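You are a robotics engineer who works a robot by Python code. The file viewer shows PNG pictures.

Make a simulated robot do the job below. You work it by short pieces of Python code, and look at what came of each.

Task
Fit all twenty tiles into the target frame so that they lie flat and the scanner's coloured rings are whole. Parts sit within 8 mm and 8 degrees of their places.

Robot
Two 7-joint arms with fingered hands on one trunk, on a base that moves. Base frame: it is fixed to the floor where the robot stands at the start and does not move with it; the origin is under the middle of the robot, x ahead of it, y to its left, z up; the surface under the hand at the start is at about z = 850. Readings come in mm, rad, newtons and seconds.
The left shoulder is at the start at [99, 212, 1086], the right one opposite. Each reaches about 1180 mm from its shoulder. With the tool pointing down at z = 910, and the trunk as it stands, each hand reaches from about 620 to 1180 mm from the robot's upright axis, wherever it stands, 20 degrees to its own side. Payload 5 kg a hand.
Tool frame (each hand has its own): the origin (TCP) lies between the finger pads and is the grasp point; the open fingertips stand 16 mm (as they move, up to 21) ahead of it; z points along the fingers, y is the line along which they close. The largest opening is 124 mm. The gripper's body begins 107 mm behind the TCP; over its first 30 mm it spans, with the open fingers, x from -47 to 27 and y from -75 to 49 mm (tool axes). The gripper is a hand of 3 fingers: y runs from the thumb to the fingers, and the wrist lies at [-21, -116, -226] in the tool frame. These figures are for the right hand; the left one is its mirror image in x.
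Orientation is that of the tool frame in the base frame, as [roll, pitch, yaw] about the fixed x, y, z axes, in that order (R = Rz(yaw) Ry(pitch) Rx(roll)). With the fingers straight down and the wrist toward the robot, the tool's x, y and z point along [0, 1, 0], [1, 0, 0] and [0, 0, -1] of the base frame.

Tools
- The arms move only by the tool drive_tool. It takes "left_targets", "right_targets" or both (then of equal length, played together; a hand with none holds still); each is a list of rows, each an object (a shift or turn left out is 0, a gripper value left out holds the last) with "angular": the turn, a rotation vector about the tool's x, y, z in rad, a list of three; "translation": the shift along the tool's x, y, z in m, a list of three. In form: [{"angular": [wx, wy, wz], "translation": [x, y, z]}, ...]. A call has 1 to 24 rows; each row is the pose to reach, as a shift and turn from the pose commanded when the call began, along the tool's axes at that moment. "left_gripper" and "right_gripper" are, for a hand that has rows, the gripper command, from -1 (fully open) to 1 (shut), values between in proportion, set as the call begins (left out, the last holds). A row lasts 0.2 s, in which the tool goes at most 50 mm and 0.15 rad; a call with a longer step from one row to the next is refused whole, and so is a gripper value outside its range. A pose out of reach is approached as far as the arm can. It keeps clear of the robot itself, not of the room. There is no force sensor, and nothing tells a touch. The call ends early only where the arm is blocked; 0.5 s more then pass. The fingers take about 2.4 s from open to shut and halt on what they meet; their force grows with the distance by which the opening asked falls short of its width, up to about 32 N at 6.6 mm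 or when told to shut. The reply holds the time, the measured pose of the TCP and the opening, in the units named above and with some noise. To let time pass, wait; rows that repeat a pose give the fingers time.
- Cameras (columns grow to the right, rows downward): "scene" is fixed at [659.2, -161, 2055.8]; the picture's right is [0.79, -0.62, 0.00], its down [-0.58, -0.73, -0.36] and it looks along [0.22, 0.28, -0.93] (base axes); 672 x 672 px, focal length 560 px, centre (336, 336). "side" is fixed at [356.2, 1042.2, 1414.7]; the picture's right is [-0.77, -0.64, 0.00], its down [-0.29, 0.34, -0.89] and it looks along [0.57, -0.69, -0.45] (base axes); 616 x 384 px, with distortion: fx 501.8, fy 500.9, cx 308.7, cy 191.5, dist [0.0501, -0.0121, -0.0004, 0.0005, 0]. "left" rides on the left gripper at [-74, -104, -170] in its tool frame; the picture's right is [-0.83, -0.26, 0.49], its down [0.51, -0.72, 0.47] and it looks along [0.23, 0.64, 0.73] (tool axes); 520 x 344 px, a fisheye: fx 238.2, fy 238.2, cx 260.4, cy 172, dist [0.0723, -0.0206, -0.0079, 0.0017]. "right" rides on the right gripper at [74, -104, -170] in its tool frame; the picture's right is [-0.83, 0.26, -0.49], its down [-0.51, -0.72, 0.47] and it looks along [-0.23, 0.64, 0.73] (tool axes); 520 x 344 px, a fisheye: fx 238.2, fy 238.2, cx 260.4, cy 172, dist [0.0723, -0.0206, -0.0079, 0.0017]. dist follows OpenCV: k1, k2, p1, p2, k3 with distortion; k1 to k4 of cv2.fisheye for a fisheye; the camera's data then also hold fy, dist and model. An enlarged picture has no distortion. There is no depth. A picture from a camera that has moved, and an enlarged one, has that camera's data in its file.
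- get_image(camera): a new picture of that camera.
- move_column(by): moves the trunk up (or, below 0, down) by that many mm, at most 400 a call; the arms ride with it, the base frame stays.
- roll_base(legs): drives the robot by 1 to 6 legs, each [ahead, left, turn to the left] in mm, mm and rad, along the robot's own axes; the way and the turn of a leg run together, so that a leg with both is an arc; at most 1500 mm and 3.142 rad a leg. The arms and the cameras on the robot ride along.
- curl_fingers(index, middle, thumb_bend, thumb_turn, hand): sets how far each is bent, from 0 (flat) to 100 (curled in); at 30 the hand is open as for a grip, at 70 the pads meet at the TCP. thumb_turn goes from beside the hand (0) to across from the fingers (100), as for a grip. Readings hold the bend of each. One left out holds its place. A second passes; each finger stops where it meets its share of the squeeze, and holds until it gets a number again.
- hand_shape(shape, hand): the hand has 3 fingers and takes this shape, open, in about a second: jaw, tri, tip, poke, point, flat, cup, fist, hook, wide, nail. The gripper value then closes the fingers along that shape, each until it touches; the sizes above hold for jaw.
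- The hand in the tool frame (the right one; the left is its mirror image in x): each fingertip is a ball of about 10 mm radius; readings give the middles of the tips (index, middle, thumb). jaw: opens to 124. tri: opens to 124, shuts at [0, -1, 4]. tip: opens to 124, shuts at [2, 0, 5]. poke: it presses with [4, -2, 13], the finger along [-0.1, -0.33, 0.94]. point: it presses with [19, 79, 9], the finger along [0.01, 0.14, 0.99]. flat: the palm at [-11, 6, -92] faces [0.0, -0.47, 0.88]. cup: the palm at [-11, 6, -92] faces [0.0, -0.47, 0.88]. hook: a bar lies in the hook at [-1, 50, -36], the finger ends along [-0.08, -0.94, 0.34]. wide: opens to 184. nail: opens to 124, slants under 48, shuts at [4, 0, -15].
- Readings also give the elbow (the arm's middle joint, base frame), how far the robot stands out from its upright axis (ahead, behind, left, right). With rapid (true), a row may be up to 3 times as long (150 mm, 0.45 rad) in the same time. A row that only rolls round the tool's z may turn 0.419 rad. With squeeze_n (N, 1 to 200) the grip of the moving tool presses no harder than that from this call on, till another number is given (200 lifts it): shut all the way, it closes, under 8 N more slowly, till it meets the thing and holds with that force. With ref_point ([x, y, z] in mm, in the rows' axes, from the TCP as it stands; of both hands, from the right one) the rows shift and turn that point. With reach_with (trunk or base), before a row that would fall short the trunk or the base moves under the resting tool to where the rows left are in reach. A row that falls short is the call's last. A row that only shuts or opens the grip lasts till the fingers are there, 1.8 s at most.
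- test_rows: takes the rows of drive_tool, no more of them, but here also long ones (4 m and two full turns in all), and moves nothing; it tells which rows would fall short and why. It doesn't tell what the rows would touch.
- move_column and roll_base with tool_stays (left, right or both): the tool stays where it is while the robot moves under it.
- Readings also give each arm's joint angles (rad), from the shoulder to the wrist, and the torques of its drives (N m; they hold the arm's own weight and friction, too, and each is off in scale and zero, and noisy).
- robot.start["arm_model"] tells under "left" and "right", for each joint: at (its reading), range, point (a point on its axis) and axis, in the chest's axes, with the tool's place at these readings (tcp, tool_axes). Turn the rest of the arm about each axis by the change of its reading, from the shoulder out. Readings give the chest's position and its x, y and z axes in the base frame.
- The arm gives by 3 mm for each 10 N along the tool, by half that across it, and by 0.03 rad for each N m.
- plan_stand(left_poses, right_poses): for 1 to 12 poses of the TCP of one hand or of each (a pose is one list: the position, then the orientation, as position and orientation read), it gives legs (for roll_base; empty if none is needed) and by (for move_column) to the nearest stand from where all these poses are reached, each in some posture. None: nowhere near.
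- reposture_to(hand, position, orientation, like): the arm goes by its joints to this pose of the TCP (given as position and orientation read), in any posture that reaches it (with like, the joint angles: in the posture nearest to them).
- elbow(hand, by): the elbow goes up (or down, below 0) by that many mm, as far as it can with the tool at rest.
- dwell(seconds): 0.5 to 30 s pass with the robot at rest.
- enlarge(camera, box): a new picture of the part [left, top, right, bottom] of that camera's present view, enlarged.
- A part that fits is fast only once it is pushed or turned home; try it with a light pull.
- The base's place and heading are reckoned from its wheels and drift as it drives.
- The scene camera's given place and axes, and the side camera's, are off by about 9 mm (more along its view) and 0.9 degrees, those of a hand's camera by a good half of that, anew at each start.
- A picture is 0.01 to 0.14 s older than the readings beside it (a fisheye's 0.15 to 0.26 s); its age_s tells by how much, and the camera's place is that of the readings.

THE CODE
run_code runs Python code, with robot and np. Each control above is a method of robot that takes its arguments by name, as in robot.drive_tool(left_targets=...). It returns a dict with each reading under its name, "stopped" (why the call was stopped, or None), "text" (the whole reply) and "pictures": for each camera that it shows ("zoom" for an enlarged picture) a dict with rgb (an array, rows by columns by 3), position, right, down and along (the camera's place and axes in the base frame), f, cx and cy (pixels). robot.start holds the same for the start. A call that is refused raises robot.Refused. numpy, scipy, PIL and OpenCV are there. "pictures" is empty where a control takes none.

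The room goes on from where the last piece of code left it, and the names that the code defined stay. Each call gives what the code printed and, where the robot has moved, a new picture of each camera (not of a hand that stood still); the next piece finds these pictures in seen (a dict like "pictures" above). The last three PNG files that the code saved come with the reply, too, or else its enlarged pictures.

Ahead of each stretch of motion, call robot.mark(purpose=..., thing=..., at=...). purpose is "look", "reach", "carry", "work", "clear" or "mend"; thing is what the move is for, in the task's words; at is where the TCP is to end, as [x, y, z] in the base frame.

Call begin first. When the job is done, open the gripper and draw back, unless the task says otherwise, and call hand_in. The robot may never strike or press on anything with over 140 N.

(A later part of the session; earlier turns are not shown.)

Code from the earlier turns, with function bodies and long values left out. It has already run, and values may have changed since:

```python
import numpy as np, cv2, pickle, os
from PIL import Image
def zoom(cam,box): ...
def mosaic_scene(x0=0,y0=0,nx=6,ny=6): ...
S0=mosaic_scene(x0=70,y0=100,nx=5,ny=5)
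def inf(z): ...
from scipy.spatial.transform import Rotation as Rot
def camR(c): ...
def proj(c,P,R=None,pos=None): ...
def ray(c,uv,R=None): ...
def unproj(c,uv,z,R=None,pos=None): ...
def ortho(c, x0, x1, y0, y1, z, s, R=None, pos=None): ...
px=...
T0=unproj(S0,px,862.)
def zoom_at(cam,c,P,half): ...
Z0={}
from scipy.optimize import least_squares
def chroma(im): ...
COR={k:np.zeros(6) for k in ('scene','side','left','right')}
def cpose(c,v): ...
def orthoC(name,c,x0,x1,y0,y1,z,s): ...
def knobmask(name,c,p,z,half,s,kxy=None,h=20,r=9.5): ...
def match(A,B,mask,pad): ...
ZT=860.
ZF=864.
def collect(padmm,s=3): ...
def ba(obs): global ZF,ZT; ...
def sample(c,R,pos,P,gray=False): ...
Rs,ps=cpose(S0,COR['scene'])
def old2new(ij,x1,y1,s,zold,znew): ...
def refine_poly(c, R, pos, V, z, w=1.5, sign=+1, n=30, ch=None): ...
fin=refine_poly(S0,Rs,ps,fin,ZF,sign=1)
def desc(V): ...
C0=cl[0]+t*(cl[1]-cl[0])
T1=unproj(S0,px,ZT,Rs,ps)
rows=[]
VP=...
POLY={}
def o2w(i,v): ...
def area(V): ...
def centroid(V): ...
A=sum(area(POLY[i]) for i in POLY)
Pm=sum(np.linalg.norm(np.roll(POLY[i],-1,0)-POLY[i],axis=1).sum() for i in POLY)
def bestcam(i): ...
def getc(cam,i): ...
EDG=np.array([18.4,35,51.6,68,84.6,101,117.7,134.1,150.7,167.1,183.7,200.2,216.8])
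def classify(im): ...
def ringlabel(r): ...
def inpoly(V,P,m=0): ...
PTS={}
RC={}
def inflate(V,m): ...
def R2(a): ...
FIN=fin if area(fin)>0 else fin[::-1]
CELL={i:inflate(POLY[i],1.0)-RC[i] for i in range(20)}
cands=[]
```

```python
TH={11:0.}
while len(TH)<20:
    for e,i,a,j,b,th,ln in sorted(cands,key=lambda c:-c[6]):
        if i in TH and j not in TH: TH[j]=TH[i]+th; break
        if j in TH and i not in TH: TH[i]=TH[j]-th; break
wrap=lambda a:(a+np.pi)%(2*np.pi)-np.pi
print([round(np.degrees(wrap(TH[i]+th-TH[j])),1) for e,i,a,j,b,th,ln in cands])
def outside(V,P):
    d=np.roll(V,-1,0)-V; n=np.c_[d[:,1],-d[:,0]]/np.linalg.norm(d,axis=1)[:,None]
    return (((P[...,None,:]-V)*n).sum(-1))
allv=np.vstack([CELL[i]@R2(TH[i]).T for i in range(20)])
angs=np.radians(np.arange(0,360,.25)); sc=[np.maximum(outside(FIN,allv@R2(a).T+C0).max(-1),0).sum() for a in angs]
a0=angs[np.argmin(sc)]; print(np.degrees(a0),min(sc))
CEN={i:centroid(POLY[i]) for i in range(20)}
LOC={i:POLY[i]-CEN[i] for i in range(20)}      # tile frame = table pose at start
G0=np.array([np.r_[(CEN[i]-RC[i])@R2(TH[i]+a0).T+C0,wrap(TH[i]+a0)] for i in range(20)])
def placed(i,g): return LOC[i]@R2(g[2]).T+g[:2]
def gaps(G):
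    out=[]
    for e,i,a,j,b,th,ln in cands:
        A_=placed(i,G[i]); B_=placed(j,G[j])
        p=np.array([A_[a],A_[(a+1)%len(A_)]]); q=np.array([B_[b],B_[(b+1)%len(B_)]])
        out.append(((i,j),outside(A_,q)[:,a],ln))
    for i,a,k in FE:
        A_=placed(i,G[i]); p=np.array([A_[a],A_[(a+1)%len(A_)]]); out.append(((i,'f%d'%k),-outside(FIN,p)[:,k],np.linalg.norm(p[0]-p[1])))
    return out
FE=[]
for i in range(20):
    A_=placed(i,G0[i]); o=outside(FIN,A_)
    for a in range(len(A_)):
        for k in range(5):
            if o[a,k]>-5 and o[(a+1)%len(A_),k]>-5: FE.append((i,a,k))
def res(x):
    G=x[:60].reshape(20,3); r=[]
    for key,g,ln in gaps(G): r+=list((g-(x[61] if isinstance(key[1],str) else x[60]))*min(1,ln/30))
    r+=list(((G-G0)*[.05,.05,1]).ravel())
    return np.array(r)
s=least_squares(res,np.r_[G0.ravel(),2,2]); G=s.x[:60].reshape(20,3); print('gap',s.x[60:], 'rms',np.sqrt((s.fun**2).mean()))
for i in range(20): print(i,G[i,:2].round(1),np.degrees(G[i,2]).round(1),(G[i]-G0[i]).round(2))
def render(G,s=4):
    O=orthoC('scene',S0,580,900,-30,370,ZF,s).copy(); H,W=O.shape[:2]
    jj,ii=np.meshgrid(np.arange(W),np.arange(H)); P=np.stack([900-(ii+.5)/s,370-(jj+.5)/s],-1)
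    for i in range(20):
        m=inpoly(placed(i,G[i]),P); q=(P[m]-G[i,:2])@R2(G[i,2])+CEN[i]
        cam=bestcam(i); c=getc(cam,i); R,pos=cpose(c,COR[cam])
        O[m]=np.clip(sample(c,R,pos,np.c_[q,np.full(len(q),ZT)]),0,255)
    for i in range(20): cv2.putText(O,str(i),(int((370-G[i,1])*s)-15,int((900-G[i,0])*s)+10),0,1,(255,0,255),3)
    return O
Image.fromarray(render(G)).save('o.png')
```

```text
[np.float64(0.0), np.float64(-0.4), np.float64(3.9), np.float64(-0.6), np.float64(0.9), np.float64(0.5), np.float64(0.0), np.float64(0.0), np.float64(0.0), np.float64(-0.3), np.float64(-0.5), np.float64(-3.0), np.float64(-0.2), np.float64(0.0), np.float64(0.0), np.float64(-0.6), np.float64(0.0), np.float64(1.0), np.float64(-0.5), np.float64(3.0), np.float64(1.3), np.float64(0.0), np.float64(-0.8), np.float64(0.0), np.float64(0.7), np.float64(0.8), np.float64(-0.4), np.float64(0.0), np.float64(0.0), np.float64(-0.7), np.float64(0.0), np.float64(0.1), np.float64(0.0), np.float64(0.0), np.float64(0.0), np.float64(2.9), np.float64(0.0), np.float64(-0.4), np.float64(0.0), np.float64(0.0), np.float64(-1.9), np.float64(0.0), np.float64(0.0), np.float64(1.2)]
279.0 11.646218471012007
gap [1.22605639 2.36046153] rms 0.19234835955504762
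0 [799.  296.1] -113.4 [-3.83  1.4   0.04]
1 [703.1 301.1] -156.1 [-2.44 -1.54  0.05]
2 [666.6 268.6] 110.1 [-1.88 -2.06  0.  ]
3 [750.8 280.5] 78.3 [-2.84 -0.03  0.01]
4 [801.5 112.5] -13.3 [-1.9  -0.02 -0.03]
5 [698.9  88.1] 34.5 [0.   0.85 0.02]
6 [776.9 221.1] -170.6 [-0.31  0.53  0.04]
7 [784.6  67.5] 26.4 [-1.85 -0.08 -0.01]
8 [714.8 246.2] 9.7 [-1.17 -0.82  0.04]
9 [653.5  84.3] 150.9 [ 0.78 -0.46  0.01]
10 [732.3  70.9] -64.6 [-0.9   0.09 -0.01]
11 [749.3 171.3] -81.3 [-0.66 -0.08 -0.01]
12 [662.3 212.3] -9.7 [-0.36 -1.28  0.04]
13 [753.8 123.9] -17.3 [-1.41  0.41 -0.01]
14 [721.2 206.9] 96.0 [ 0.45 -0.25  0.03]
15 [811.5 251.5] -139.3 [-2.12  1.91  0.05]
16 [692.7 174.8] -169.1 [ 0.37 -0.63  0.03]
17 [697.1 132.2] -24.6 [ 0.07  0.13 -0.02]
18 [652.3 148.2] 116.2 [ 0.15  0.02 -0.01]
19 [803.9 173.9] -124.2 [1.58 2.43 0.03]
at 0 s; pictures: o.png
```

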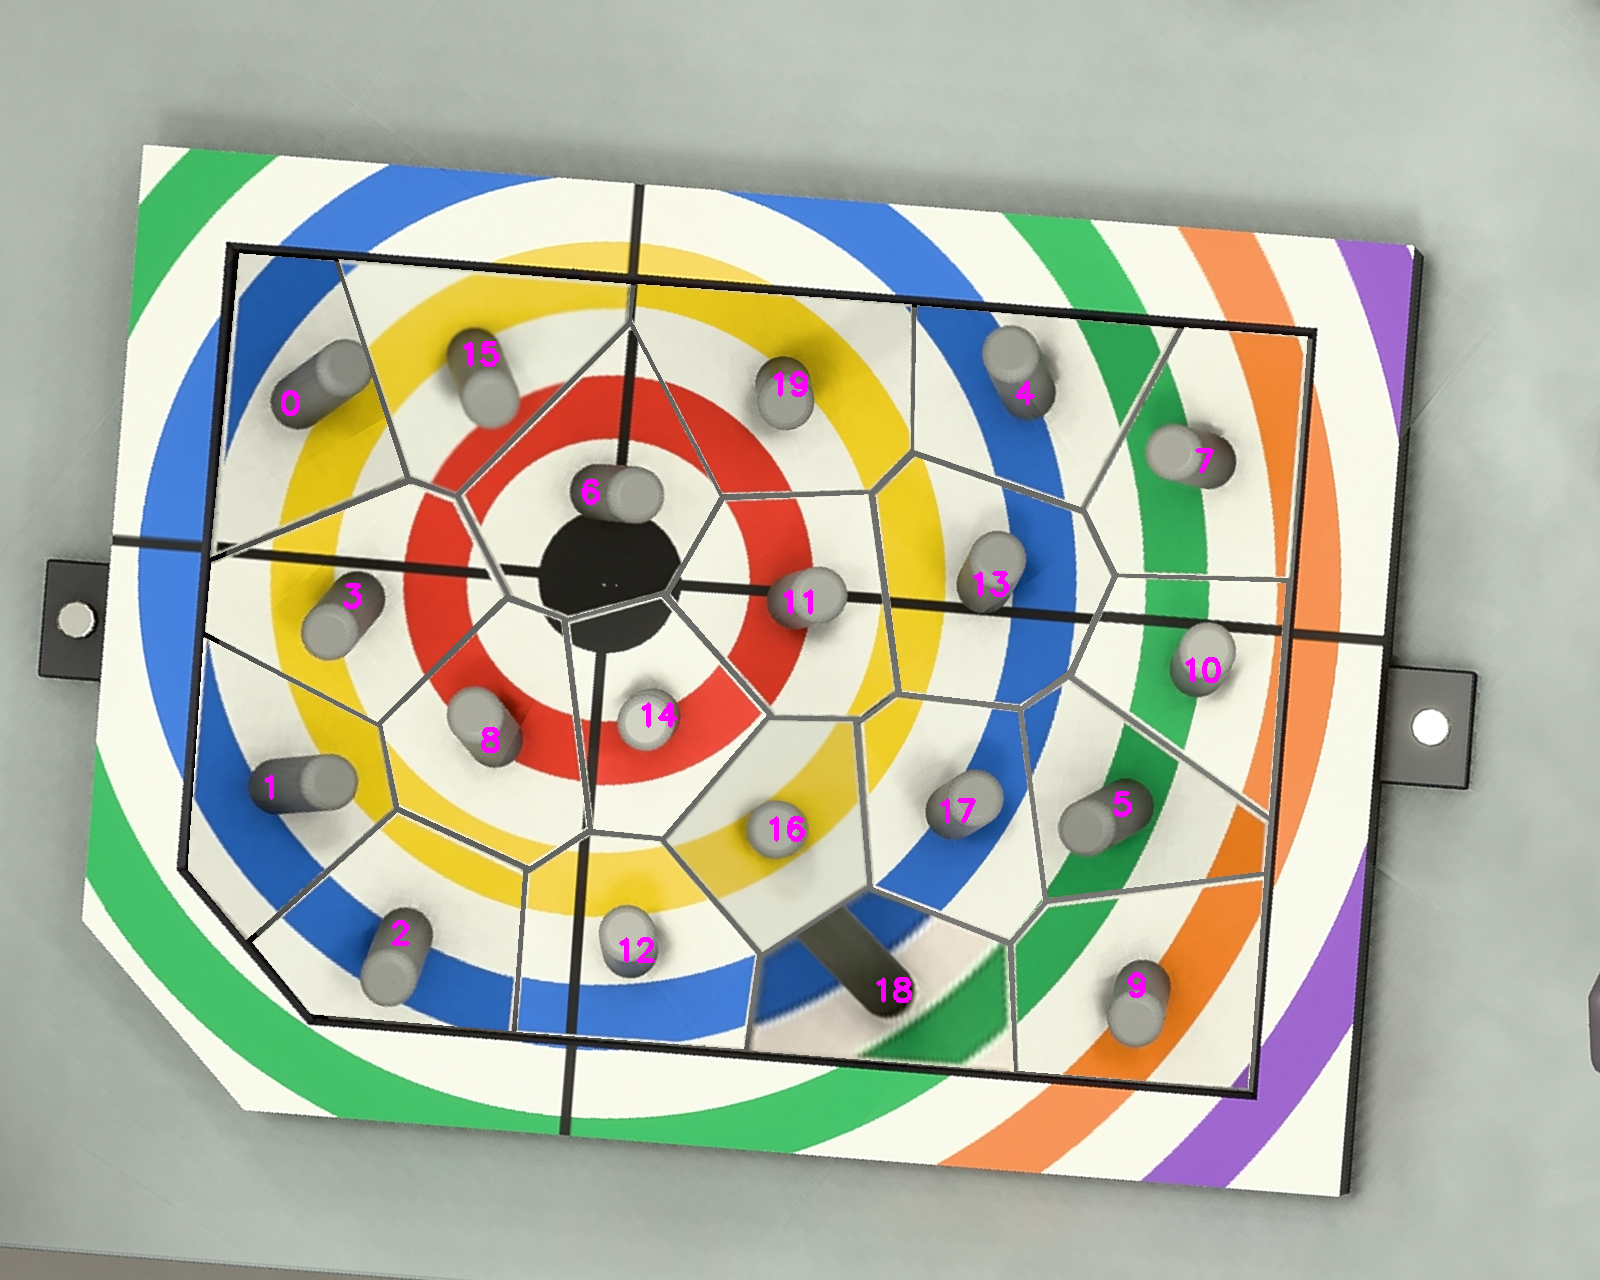

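```python
AM=robot.start['arm_model']; ST=robot.start
def rotm(a,t):
    K=np.array([[0,-a[2],a[1]],[a[2],0,-a[0]],[-a[1],a[0],0]]); return np.eye(3)+np.sin(t)*K+(1-np.cos(t))*K@K
ARM={}
for h in ('left','right'):
    m=AM[h]; ax=np.array(m['axis']); ax/=np.linalg.norm(ax,axis=1)[:,None]
    ARM[h]=dict(at=np.array(m['at']),rng=np.array(m['range']),pt=np.array(m['point']),ax=ax,tcp=np.array(m['tcp']),R=np.array(m['tool_axes']).T)
def fk(h,q,cp,cR):
    a=ARM[h]; R=np.eye(3); t=np.zeros(3); pts=[];axs=[]
    for k in range(7):
        pts.append(R@a['pt'][k]+t); axs.append(R@a['ax'][k])
        Rk=rotm(a['ax'][k],q[k]-a['at'][k]); t=R@(a['pt'][k]-Rk@a['pt'][k])+t; R=R@Rk
    return cR@(R@a['tcp']+t)+cp, cR@R@a['R'], np.array(pts)@cR.T+cp, np.array(axs)@cR.T
cp0=np.array(ST['chest position']); cR0=np.array(ST['chest axes']).T
for h in ('left','right'):
    p,R,pts,axs=fk(h,np.array(ST[h+'_joint angles']),cp0,cR0); print(p.round(1),R.round(3),pts.round(0),axs.round(2),sep='\n')
def Rdown(psi):
    y=np.array([np.cos(psi),np.sin(psi),0]); z=np.array([0,0,-1.]); return np.c_[np.cross(y,z),y,z]
print(Rdown(0))
# base, table and wall in the scene picture
for nm,uv,z in [('wheel',(290,1480),60),('wheel2',(385,1630),60),('tabcorner',(47,383),ZT-10),('tabfar',(735,22),ZT-10),('tabedge',(740,1565),ZT-10),('tabfar2',(1678,1190),ZT-10)]:
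    print(nm,unproj(S0,np.array(uv)*2.,z,Rs,ps).round(0))
z=zoom('scene',[0,430,240,670]); z=zoom('side',[380,140,616,384])
```

```text
[ 583.9  342.3 1118.1]
[[-0.002  1.     0.001]
 [ 1.     0.002  0.001]
 [ 0.001  0.001 -1.   ]]
[[  98.  127. 1086.]
 [  98.  211. 1086.]
 [ 161.  337. 1056.]
 [ 330.  625. 1014.]
 [ 392.  556. 1126.]
 [ 468.  363. 1343.]
 [ 501.  363. 1300.]]
[[ 0.   -1.    0.  ]
 [ 0.43  0.    0.9 ]
 [-0.44 -0.88  0.21]
 [ 0.63 -0.46 -0.63]
 [-0.25  0.64 -0.72]
 [-0.57 -0.71 -0.43]
 [-0.6  -0.    0.8 ]]
[ 770.4 -164.7 1119. ]
[[ 0.002  1.    -0.003]
 [ 1.    -0.002  0.001]
 [ 0.001 -0.003 -1.   ]]
[[  98. -129. 1086.]
 [  98. -213. 1086.]
 [ 216. -291. 1060.]
 [ 508. -454. 1024.]
 [ 578. -378. 1127.]
 [ 655. -186. 1345.]
 [ 688. -186. 1301.]]
[[ 0.   -1.    0.  ]
 [-0.22  0.   -0.98]
 [ 0.82 -0.54 -0.18]
 [-0.29 -0.67  0.69]
 [ 0.26  0.64  0.73]
 [ 0.56 -0.71  0.42]
 [ 0.6  -0.   -0.8 ]]
[[-0.  1.  0.]
 [ 1.  0.  0.]
 [ 0.  0. -1.]]
wheel [127.  74.  60.]
wheel2 [ 129. -111.   60.]
tabcorner [623. 816. 851.]
tabfar [1300.  760.  851.]
tabedge [ 540. -238.  851.]
tabfar2 [1194. -456.  851.]
at 0 s; pictures: 114_zoom.png, 115_zoom.png
```

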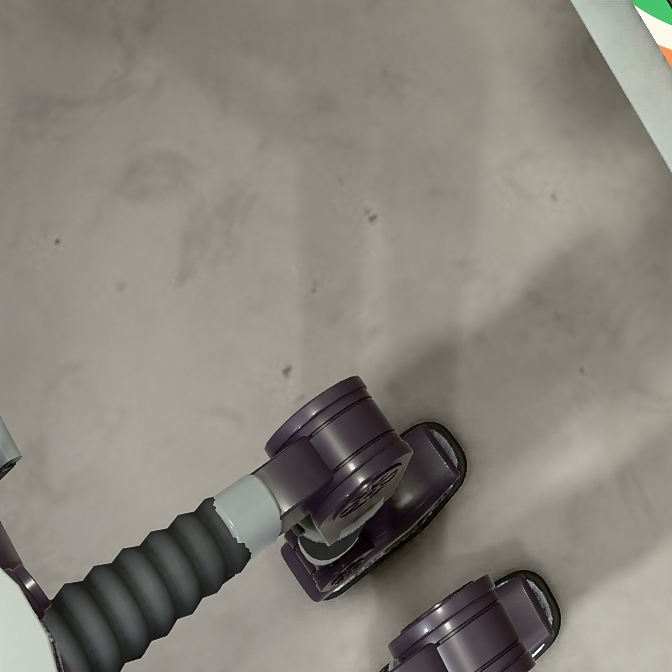

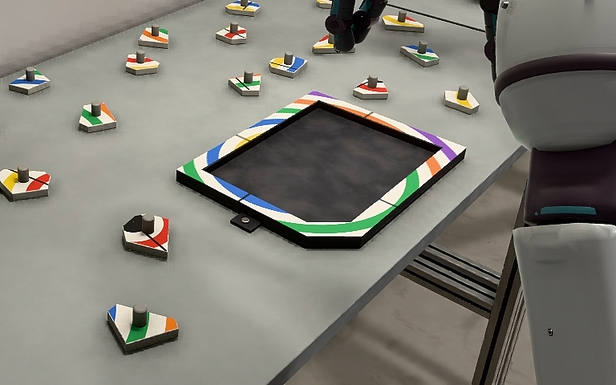

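```python
def pose_of(r,h): return np.array(r[h+'_position'],float),Rot.from_euler('xyz',r[h+'_orientation']).as_matrix()
def mkrow(p0,R0,p,R): return {'translation':(R0.T@(np.asarray(p)-p0)/1000).tolist(),'angular':Rot.from_matrix(R0.T@R).as_rotvec().tolist()}
for h in ('right','left'):
    p0,R0=pose_of(ST,h)
    for sg in (1,-1):
        rows=[mkrow(p0,R0,[735,180,890],Rdown(sg*np.radians(a))) for a in range(0,300,15)]
        r=robot.test_rows(**{h+'_targets':rows}); print(h,sg,r['text']); 
print(r.keys())
def plist(p,psi): return list(map(float,p))+list(Rot.from_matrix(Rdown(psi)).as_euler('xyz'))
r=robot.plan_stand(left_poses=[plist([1135,657,875],0.5),plist([1201,267,875],0),plist([660,200,880],-1.0)],right_poses=[plist([1165,0,875],0),plist([1127,-237,875],0)]); print(r['text'])
```

```text
right 1 right hand would fall short: row 14, 15, 16 (row 14: joint 2, 3, 7 at its end (1 is at the shoulder); short by 2.0 mm and 0.663 rad; another posture of the arm reaches the last pose; with reach_with the robot looks for a place from which the rows are in reach)
right fingertips at the last pose, as now bent (base frame): [[763.0, 114.0, 886.0], [739.0, 106.0, 885.0], [717.0, 250.0, 888.0]]
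right -1 right hand would fall short: row 10, 11, 12, 13 (row 10: joint 2, 3, 7 at its end (1 is at the shoulder); short by 2.0 mm and 0.14 rad; another posture of the arm reaches the last pose; with reach_with the robot looks for a place from which the rows are in reach)
right fingertips at the last pose, as now bent (base frame): [[745.0, 251.0, 886.0], [770.0, 245.0, 885.0], [717.0, 110.0, 888.0]]
left 1 left hand would fall short: row 10, 11, 12, 13, 14 (row 10: joint 3, 7 at its end (1 is at the shoulder); short by 1.0 mm and 0.07 rad; another posture of the arm reaches the last pose; with reach_with the robot looks for a place from which the rows are in reach)
left fingertips at the last pose, as now bent (base frame): [[745.0, 108.0, 886.0], [769.0, 115.0, 885.0], [717.0, 249.0, 888.0]]
left -1 left hand would fall short: row 13, 14, 15, 16 (row 13: joint 3, 7 at its end (1 is at the shoulder); short by 2.0 mm and 0.838 rad; another posture of the arm reaches the last pose; with reach_with the robot looks for a place from which the rows are in reach)
left fingertips at the last pose, as now bent (base frame): [[762.0, 245.0, 886.0], [738.0, 252.0, 885.0], [717.0, 110.0, 888.0]]
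dict_keys(['stopped', 'text', 'left hand would fall short', 'left fingertips at the last pose, as now bent (base frame)', 'pictures'])
legs: [[300.0, 375.0, 0.0]]
by: -100.0
at 0 s; pictures: scene, side
```

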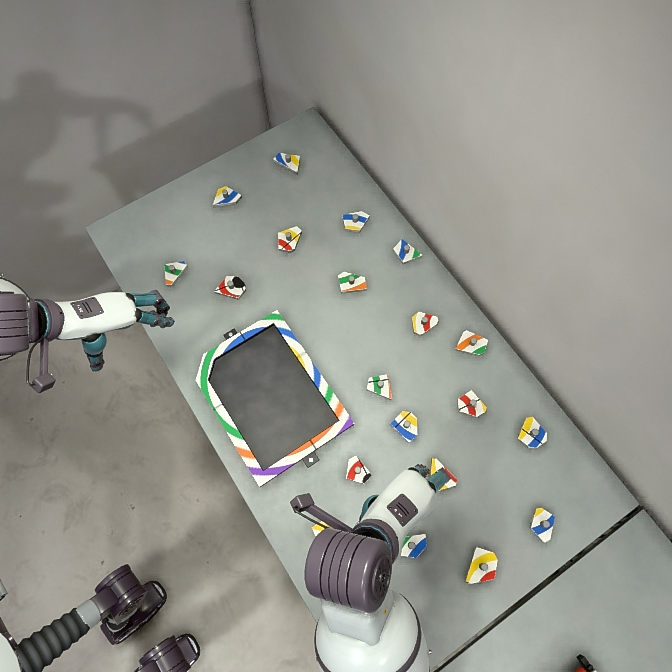

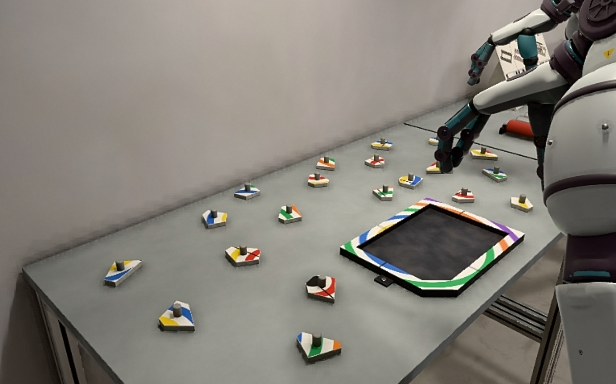

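```python
def rotv(a,t):
    K=np.array([[0,-a[2],a[1]],[a[2],0,-a[0]],[-a[1],a[0],0]]); t=np.asarray(t)[...,None,None]
    return np.eye(3)+np.sin(t)*K+(1-np.cos(t))*(K@K)
def sp1(w,u,v):
    up=u-(u@w)[...,None]*w; vp=v-(v@w)[...,None]*w
    return np.arctan2(np.cross(up,vp)@w,(up*vp).sum(-1))
def dec3(w1,w2,w3,R,sg):
    v=R@w3; c=w1@w2; al=(c*(w2@w3)-v@w1)/(c*c-1); be=(c*(v@w1)-w2@w3)/(c*c-1)
    x=np.cross(w1,w2); g2=(1-al**2-be**2-2*al*be*c)/(x@x); ga=sg*np.sqrt(np.maximum(g2,0))
    z=al[...,None]*w1+be[...,None]*w2+ga[...,None]*x
    t2=sp1(w2,np.broadcast_to(w3,z.shape),z); t1=sp1(w1,z,v)
    Rr=np.swapaxes(rotv(w1,t1)@rotv(w2,t2),-1,-2)@R; p=np.cross(w3,w2); p/=np.linalg.norm(p)
    t3=sp1(w3,np.broadcast_to(p,z.shape),Rr@p); return np.stack([t1,t2,t3],-1)
def frame_of(a,b):
    a=a/np.linalg.norm(a,axis=-1,keepdims=True); b=b-(a*b).sum(-1,keepdims=True)*a; b=b/np.linalg.norm(b,axis=-1,keepdims=True)
    return np.stack([a,b,np.cross(a,b)],-1)
def ik(h,p,R,sw,cp,cR):
    # p (...,3), R (...,3,3), sw (...) swivel: 0 = elbow level and outward, + = up. returns q, elbow, ok
    a=ARM[h]; S=a['pt'][1]; W0=a['pt'][5]; E0=a['pt'][3]; ax=a['ax']
    Rt=cR.T@R@np.linalg.inv(a['R']); W=(p-cp)@cR+Rt@(W0-a['tcp']); d=np.linalg.norm(W-S,axis=-1)
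    q4=np.linspace(0.25,2.513,200); W4=(rotv(ax[3],q4-a['at'][3])@(W0-E0))+E0; D4=np.linalg.norm(W4-S,axis=-1)
    ok=(d<D4[0])&(d>D4[-1]); j4=np.interp(-d,-D4,q4); R4=rotv(ax[3],j4-a['at'][3]); Wl=R4@(W0-E0)+E0
    F0=frame_of(Wl-S,np.broadcast_to(E0-S,Wl.shape))
    u=(W-S)/d[...,None]; up=cR.T@np.array([0,0,1.]); out=np.cross(up,u)*(1 if h=='left' else -1); out/=np.linalg.norm(out,axis=-1,keepdims=True)
    upp=up-(u@up)[...,None]*u; upp/=np.linalg.norm(upp,axis=-1,keepdims=True)
    F1=frame_of(u,np.cos(sw)[...,None]*out+np.sin(sw)[...,None]*upp); Rs_=F1@np.swapaxes(F0,-1,-2)
    Rw=np.swapaxes(Rs_@R4,-1,-2)@Rt
    qs=a['at'][:3]+dec3(ax[0],ax[1],ax[2],Rs_,SG[h][0]); qw=a['at'][4:]+dec3(ax[4],ax[5],ax[6],Rw,SG[h][1])
    q=np.concatenate([qs,j4[...,None],qw],-1); mid=a['rng'].mean(1); q=wrap(q-mid)+mid
    E=(Rs_@(E0-S)+S)@cR.T+cp
    return q,E,ok
def swivel(h,q,cp,cR):
    _,_,pts,_=fk(h,q,cp,cR); S,E,W=pts[1],pts[3],pts[5]; u=(W-S)/np.linalg.norm(W-S); up=np.array([0,0,1.])
    out=np.cross(up,u)*(1 if h=='left' else -1); out/=np.linalg.norm(out); upp=up-(u@up)*u; upp/=np.linalg.norm(upp)
    return np.arctan2((E-S)@upp,(E-S)@out)
SG={}
for h in ('left','right'):
    q0=np.array(ST[h+'_joint angles']); p,R,_,_=fk(h,q0,cp0,cR0); sw=swivel(h,q0,cp0,cR0); best=None
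    for s1 in (1,-1):
        for s2 in (1,-1):
            SG[h]=(s1,s2); q,E,ok=ik(h,p[None],R[None],np.array([sw]),cp0,cR0); e=abs(q[0]-q0).max()
            if best is None or e<best[0]: best=(e,(s1,s2))
    SG[h]=best[1]; print(h,best,np.degrees(sw))
PS=np.radians(np.arange(-200,201,10)); SW=np.radians(np.arange(-40,61,10))
RD=np.array([Rdown(a) for a in PS])
def comfort(h,p,cp,cR,psis=None):
    Rr=RD if psis is None else np.array([Rdown(a) for a in psis])
    R=np.broadcast_to(Rr[:,None],(len(Rr),len(SW),3,3)); sw=np.broadcast_to(SW,R.shape[:2])
    q,E,ok=ik(h,np.broadcast_to(p,sw.shape+(3,)),R,sw,cp,cR); rg=ARM[h]['rng']
    m=np.minimum(q-rg[:,0],rg[:,1]-q); m[...,3]=np.minimum(m[...,3]*2,q[...,3]-0.35); m=np.minimum(m.min(-1),(E[...,2]-960)/100); m[~ok]=-1
    return m,q,E
def chest(bx,by,dz):
    f=1-dz/288; pit=np.radians(36.2)*f; return np.array([82*f+bx,by,1097.5+dz]),rotm(np.array([0,1.,0]),pit)
def evalstand(cp,cR,verbose=False):
    tot=[]
    for i in range(20):
        best=(-9,)
        for h in ('left','right'):
            if (h=='left' and CEN[i][1]<-60) or (h=='right' and CEN[i][1]>300): continue
            m1=comfort(h,np.r_[CEN[i],880],cp,cR)[0][:,2:8].max(1)
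            for D in (G[i,2],G[i,2]-np.sign(G[i,2])*2*np.pi):
                if abs(D)>3.6: continue
                m2=comfort(h,np.r_[G[i,:2],890],cp,cR,PS+D)[0][:,2:8].max(1)
                s=1 if h=='right' else -1
                m=np.minimum(m1,m2); m[(s*(PS+D)>2.6)|(s*(PS+D)<-1.9)|(s*PS>2.6)|(s*PS<-1.9)]=-1
                k=m.argmax()
                if m[k]>best[0]: best=(m[k],h,np.degrees(PS[k]),np.degrees(PS[k]+D))
        tot.append(best[0])
        if verbose: print(i,best[1],np.round([best[0],best[2],best[3]],2))
    return np.array(tot)
for dz in (0,100,200):
    for bx in (150,200,250,300):
        print(dz,bx,[np.sort(evalstand(*chest(bx,by,dz)))[:3].round(2).tolist() for by in (80,160)])
```

```text
left (np.float64(5.777350368552092e-06), (1, 1)) -41.659584374545034
right (np.float64(7.05840274495273e-06), (1, 1)) -40.604065249872534
0 150 [[0.13, 0.29, 0.32], [0.18, 0.26, 0.26]]
0 200 [[0.09, 0.26, 0.27], [0.14, 0.24, 0.24]]
0 250 [[-1.0, 0.13, 0.14], [0.11, 0.15, 0.16]]
0 300 [[-1.0, -1.0, 0.02], [-1.0, -1.0, -0.01]]
100 150 [[0.13, 0.41, 0.45], [0.16, 0.42, 0.45]]
100 200 [[0.09, 0.33, 0.35], [0.2, 0.26, 0.28]]
100 250 [[0.12, 0.23, 0.28], [0.19, 0.22, 0.28]]
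100 300 [[-1.0, 0.1, 0.12], [0.1, 0.11, 0.12]]
200 150 [[0.05, 0.13, 0.15], [0.05, 0.08, 0.38]]
200 200 [[0.16, 0.34, 0.45], [0.17, 0.35, 0.39]]
200 250 [[0.2, 0.28, 0.43], [0.28, 0.3, 0.31]]
200 300 [[0.17, 0.19, 0.33], [0.27, 0.28, 0.31]]
at 0 s; pictures: none, as the robot has not moved
```

```python
def draw_tile(im,M,c,R,pos,V3,k3,Rt=np.eye(3),hk=18,rk=7,th=10):
    f=lambda P:np.round((np.c_[proj(c,P,R,pos)-0.5,np.ones(len(P))]@M.T)*8).astype(np.int32)
    a=np.linspace(0,2*np.pi,40); circ=np.c_[rk*np.cos(a),rk*np.sin(a),0*a]@Rt.T; n=Rt[:,2]
    for P,col in ((V3,(255,0,255)),(V3-th*n,(0,255,255)),(k3+circ,(255,0,255)),(k3+circ+hk*n,(255,0,0))):
        cv2.polylines(im,[f(P)],True,col,1,cv2.LINE_AA,3)
def crop(c,R,pos,p,half,N):
    uv=proj(c,p,R,pos); s=c['f']/np.dot(p-pos,R[2])*half; k=N/2/s
    M=np.array([[k,0,N/2-uv[0]*k],[0,k,N/2-uv[1]*k]]); return cv2.warpAffine(c['rgb'],M,(N,N),flags=cv2.INTER_CUBIC),M
rows=[]
for cam,ids in (('side',(1,3,6,14)),('scene',(1,3,6,14)),('right',(16,10,12,14))):
    ims=[]
    for i in ids:
        c=getc(cam,i); R,pos=cpose(c,COR[cam]); k3=np.r_[CEN[i],ZT]
        im,M=crop(c,R,pos,k3,38,450); draw_tile(im,M,c,R,pos,np.c_[POLY[i],np.full(len(POLY[i]),ZT)],k3); ims.append(im)
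    rows.append(np.hstack(ims))
Image.fromarray(np.vstack(rows)).save('o.png')
D=np.linalg.norm(G[:,None,:2]-G[None,:,:2],axis=-1)+np.eye(20)*999
print([(i,int(D[i].argmin()),D[i].min().round()) for i in range(20)])
```

```text
[(0, 15, np.float64(46.0)), (1, 2, np.float64(49.0)), (2, 1, np.float64(49.0)), (3, 8, np.float64(50.0)), (4, 7, np.float64(48.0)), (5, 10, np.float64(38.0)), (6, 15, np.float64(46.0)), (7, 4, np.float64(48.0)), (8, 14, np.float64(40.0)), (9, 5, np.float64(45.0)), (10, 5, np.float64(38.0)), (11, 14, np.float64(45.0)), (12, 16, np.float64(48.0)), (13, 11, np.float64(48.0)), (14, 8, np.float64(40.0)), (15, 6, np.float64(46.0)), (16, 17, np.float64(43.0)), (17, 16, np.float64(43.0)), (18, 17, np.float64(48.0)), (19, 6, np.float64(54.0))]
at 0 s; pictures: o.png
```

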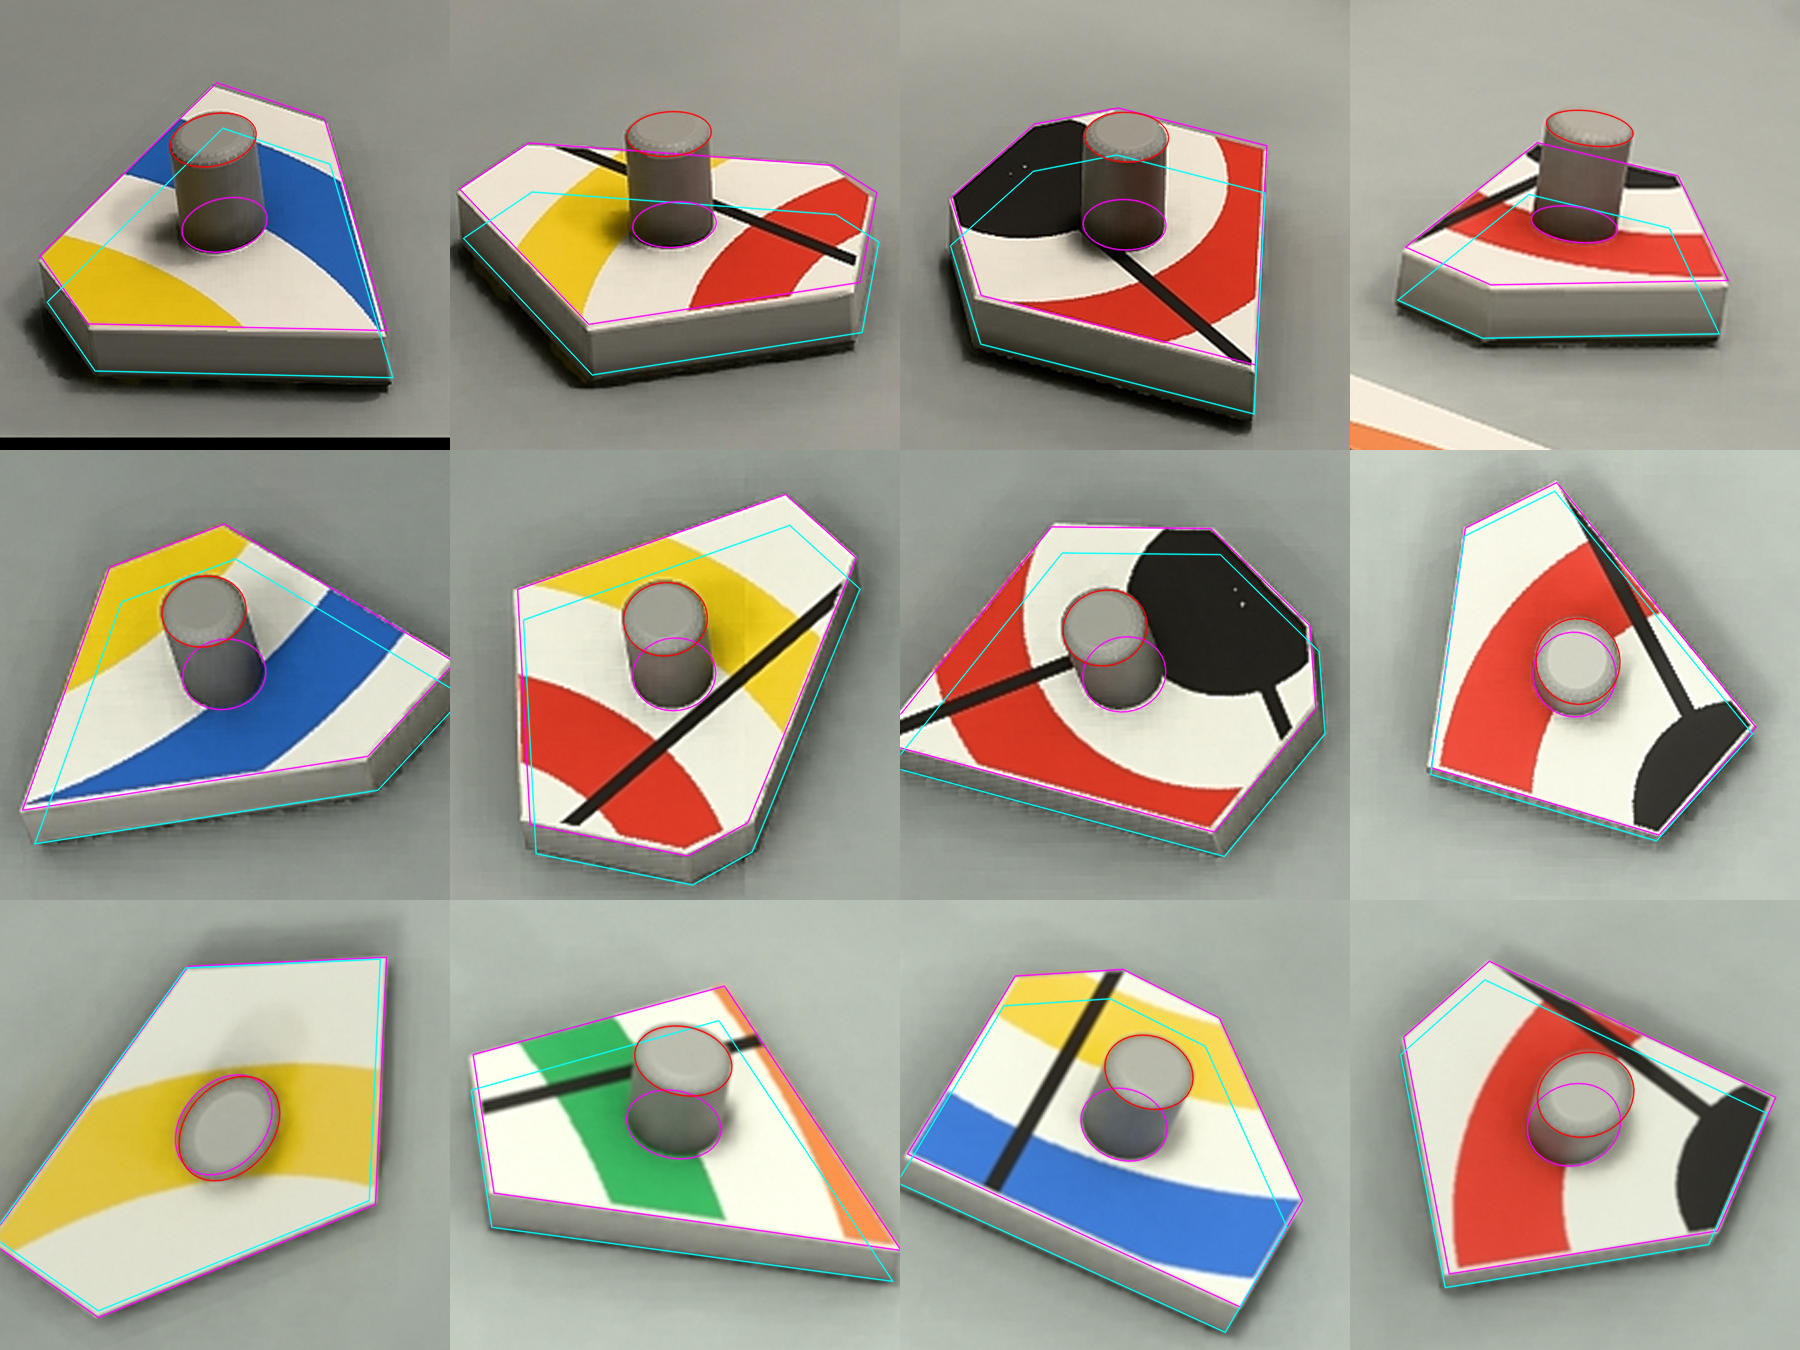

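```python
robot.mark(purpose='reach',thing='tiles',at=[584,344,1118])
r=robot.move_column(by=200,tool_stays='both'); print(r['text'])
cp1=np.array(r['chest position']); cR1=np.array(r['chest axes']).T
for h in ('left','right'): print(np.degrees(swivel(h,np.array(r[h+'_joint angles']),cp1,cR1)))
LAST=r
```

```text
clock: 3.7
left_position: [585.3, 343.6, 1117.2]
left_orientation: [-3.14, 0.001, 1.572]
left_opening: 123.7
left_shape: jaw
left_bend: [30.0, 30.0, 30.0, 97.0]
left_fingertips: [[-8.5, 70.6, 4.0], [15.9, 70.7, 5.0], [-0.2, -71.9, 1.6]]
left_joint angles: [1.026, 1.218, -0.333, 2.306, 1.077, -1.56, 0.794]
left_joint torques: [22.23, 23.88, 14.0, 2.37, -0.4, 0.93, -0.19]
left_elbow: [194.0, 655.9, 1159.3]
right_position: [771.3, -163.1, 1120.3]
right_orientation: [-3.141, 0.0, 1.571]
right_opening: 123.6
right_shape: jaw
right_bend: [30.0, 30.0, 30.0, 97.0]
right_fingertips: [[9.1, 71.4, 4.3], [-15.6, 72.4, 5.6], [-0.3, -71.8, 2.4]]
right_joint angles: [1.494, 0.67, -0.791, 1.887, 0.787, -1.702, 0.817]
right_joint torques: [41.21, -0.09, 19.86, 7.4, -1.33, 1.49, 0.19]
right_elbow: [421.5, -491.7, 1130.9]
trunk travel left (down, up): [-475.0, 88.0]
robot x, y, heading: [0.5, -2.0, -0.003]
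stands out: [867.0, 260.0, 751.0, 584.0]
chest position: [42.8, -0.2, 1292.0]
chest axes: [[0.9205, 0.0, -0.3908], [0.0, 1.0, 0.0], [0.3908, 0.0, 0.9205]]
-23.22319915062548
-33.212587154694006
at 4 s; pictures: scene, side
```

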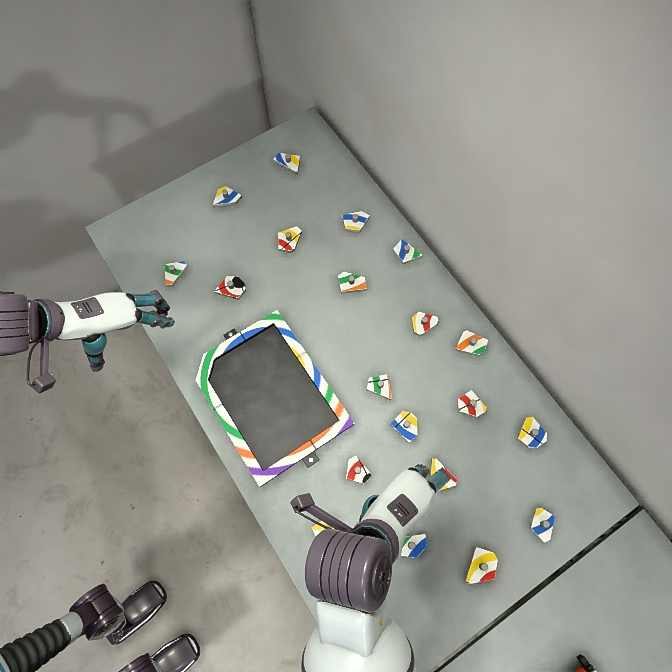

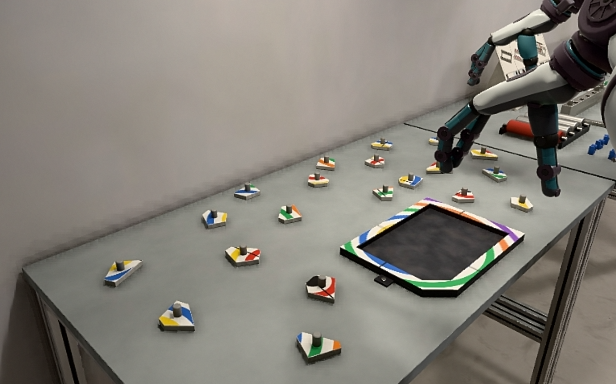

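```python
for bx in (170,200,230,260):
    print(bx,[np.sort(evalstand(cp1+[bx,by,0],cR1))[:4].round(2).tolist() for by in (100,150,200)])
evalstand(cp1+[220,160,0],cR1,True)
z=zoom('side',[450,60,600,210])
```

```text
170 [[0.13, 0.36, 0.47, 0.47], [0.12, 0.36, 0.4, 0.45], [0.16, 0.35, 0.37, 0.41]]
200 [[0.14, 0.32, 0.44, 0.47], [0.19, 0.33, 0.36, 0.46], [0.23, 0.3, 0.33, 0.43]]
230 [[0.21, 0.29, 0.44, 0.46], [0.26, 0.3, 0.32, 0.4], [0.25, 0.28, 0.3, 0.36]]
260 [[0.23, 0.27, 0.39, 0.41], [0.24, 0.3, 0.36, 0.37], [0.3, 0.31, 0.32, 0.35]]
0 left [  0.84  30.   -83.41]
1 left [   0.83   30.   -126.12]
2 left [  0.24 -10.   100.1 ]
3 left [   0.45 -130.    -51.71]
4 left [  0.69 -10.   -23.29]
5 left [   0.66 -120.    -85.54]
6 left [   0.52   30.   -140.63]
7 left [  0.83 -80.   -53.56]
8 right [ 0.7  70.   79.75]
9 right [  0.77 -10.   140.9 ]
10 left [   0.87  -50.   -114.6 ]
11 right [  0.45  70.   -11.34]
12 right [  0.65 120.   110.32]
13 right [ 0.43 60.   42.7 ]
14 right [  0.67  50.   146.04]
15 right [  0.51 140.     0.68]
16 right [  0.31 140.   -29.09]
17 right [ 0.33 90.   65.39]
18 right [  0.81  30.   146.16]
19 right [  0.52 120.    -4.23]
at 4 s; pictures: 124_zoom.png
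```

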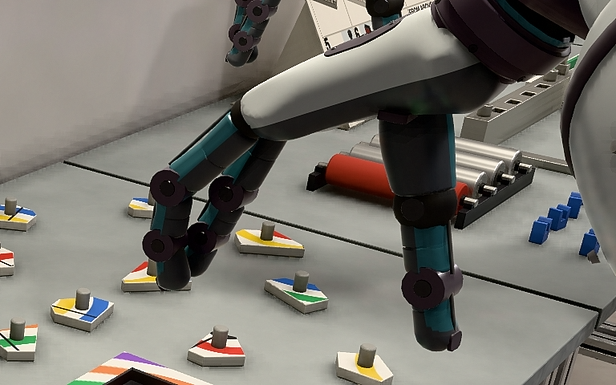

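```python
robot.mark(purpose='reach',thing='tiles',at=[805,504,1118])
r=robot.roll_base(legs=[[220,160,0]]); print(r['text']); LAST=r
```

```text
clock: 6.4
left_position: [806.9, 506.0, 1118.1]
left_orientation: [-3.141, 0.001, 1.57]
left_opening: 123.7
left_shape: jaw
left_bend: [30.0, 30.0, 30.0, 97.0]
left_fingertips: [[-8.5, 70.6, 4.0], [15.9, 70.7, 5.0], [-0.2, -71.9, 1.6]]
left_joint angles: [1.026, 1.218, -0.333, 2.306, 1.077, -1.56, 0.794]
left_joint torques: [21.94, 22.14, 13.67, 2.81, -0.57, 0.97, -0.07]
left_elbow: [414.0, 820.1, 1158.4]
right_position: [992.4, -1.4, 1121.2]
right_orientation: [3.14, 0.0, 1.567]
right_opening: 123.6
right_shape: jaw
right_bend: [30.0, 30.0, 30.0, 97.0]
right_fingertips: [[9.1, 71.4, 4.3], [-15.6, 72.4, 5.6], [-0.3, -71.8, 2.4]]
right_joint angles: [1.496, 0.67, -0.791, 1.887, 0.787, -1.702, 0.817]
right_joint torques: [40.52, -0.83, 19.79, 6.93, -1.27, 1.69, 0.07]
right_elbow: [638.8, -326.2, 1124.9]
trunk travel left (down, up): [-475.0, 89.0]
robot x, y, heading: [220.9, 164.0, -0.004]
stands out: [866.0, 260.0, 751.0, 584.0]
chest position: [264.4, 164.4, 1291.7]
chest axes: [[0.9207, -0.0019, -0.3904], [0.0021, 1.0, 0.0002], [0.3903, -0.001, 0.9207]]
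at 6 s; pictures: scene, right, left, side
```

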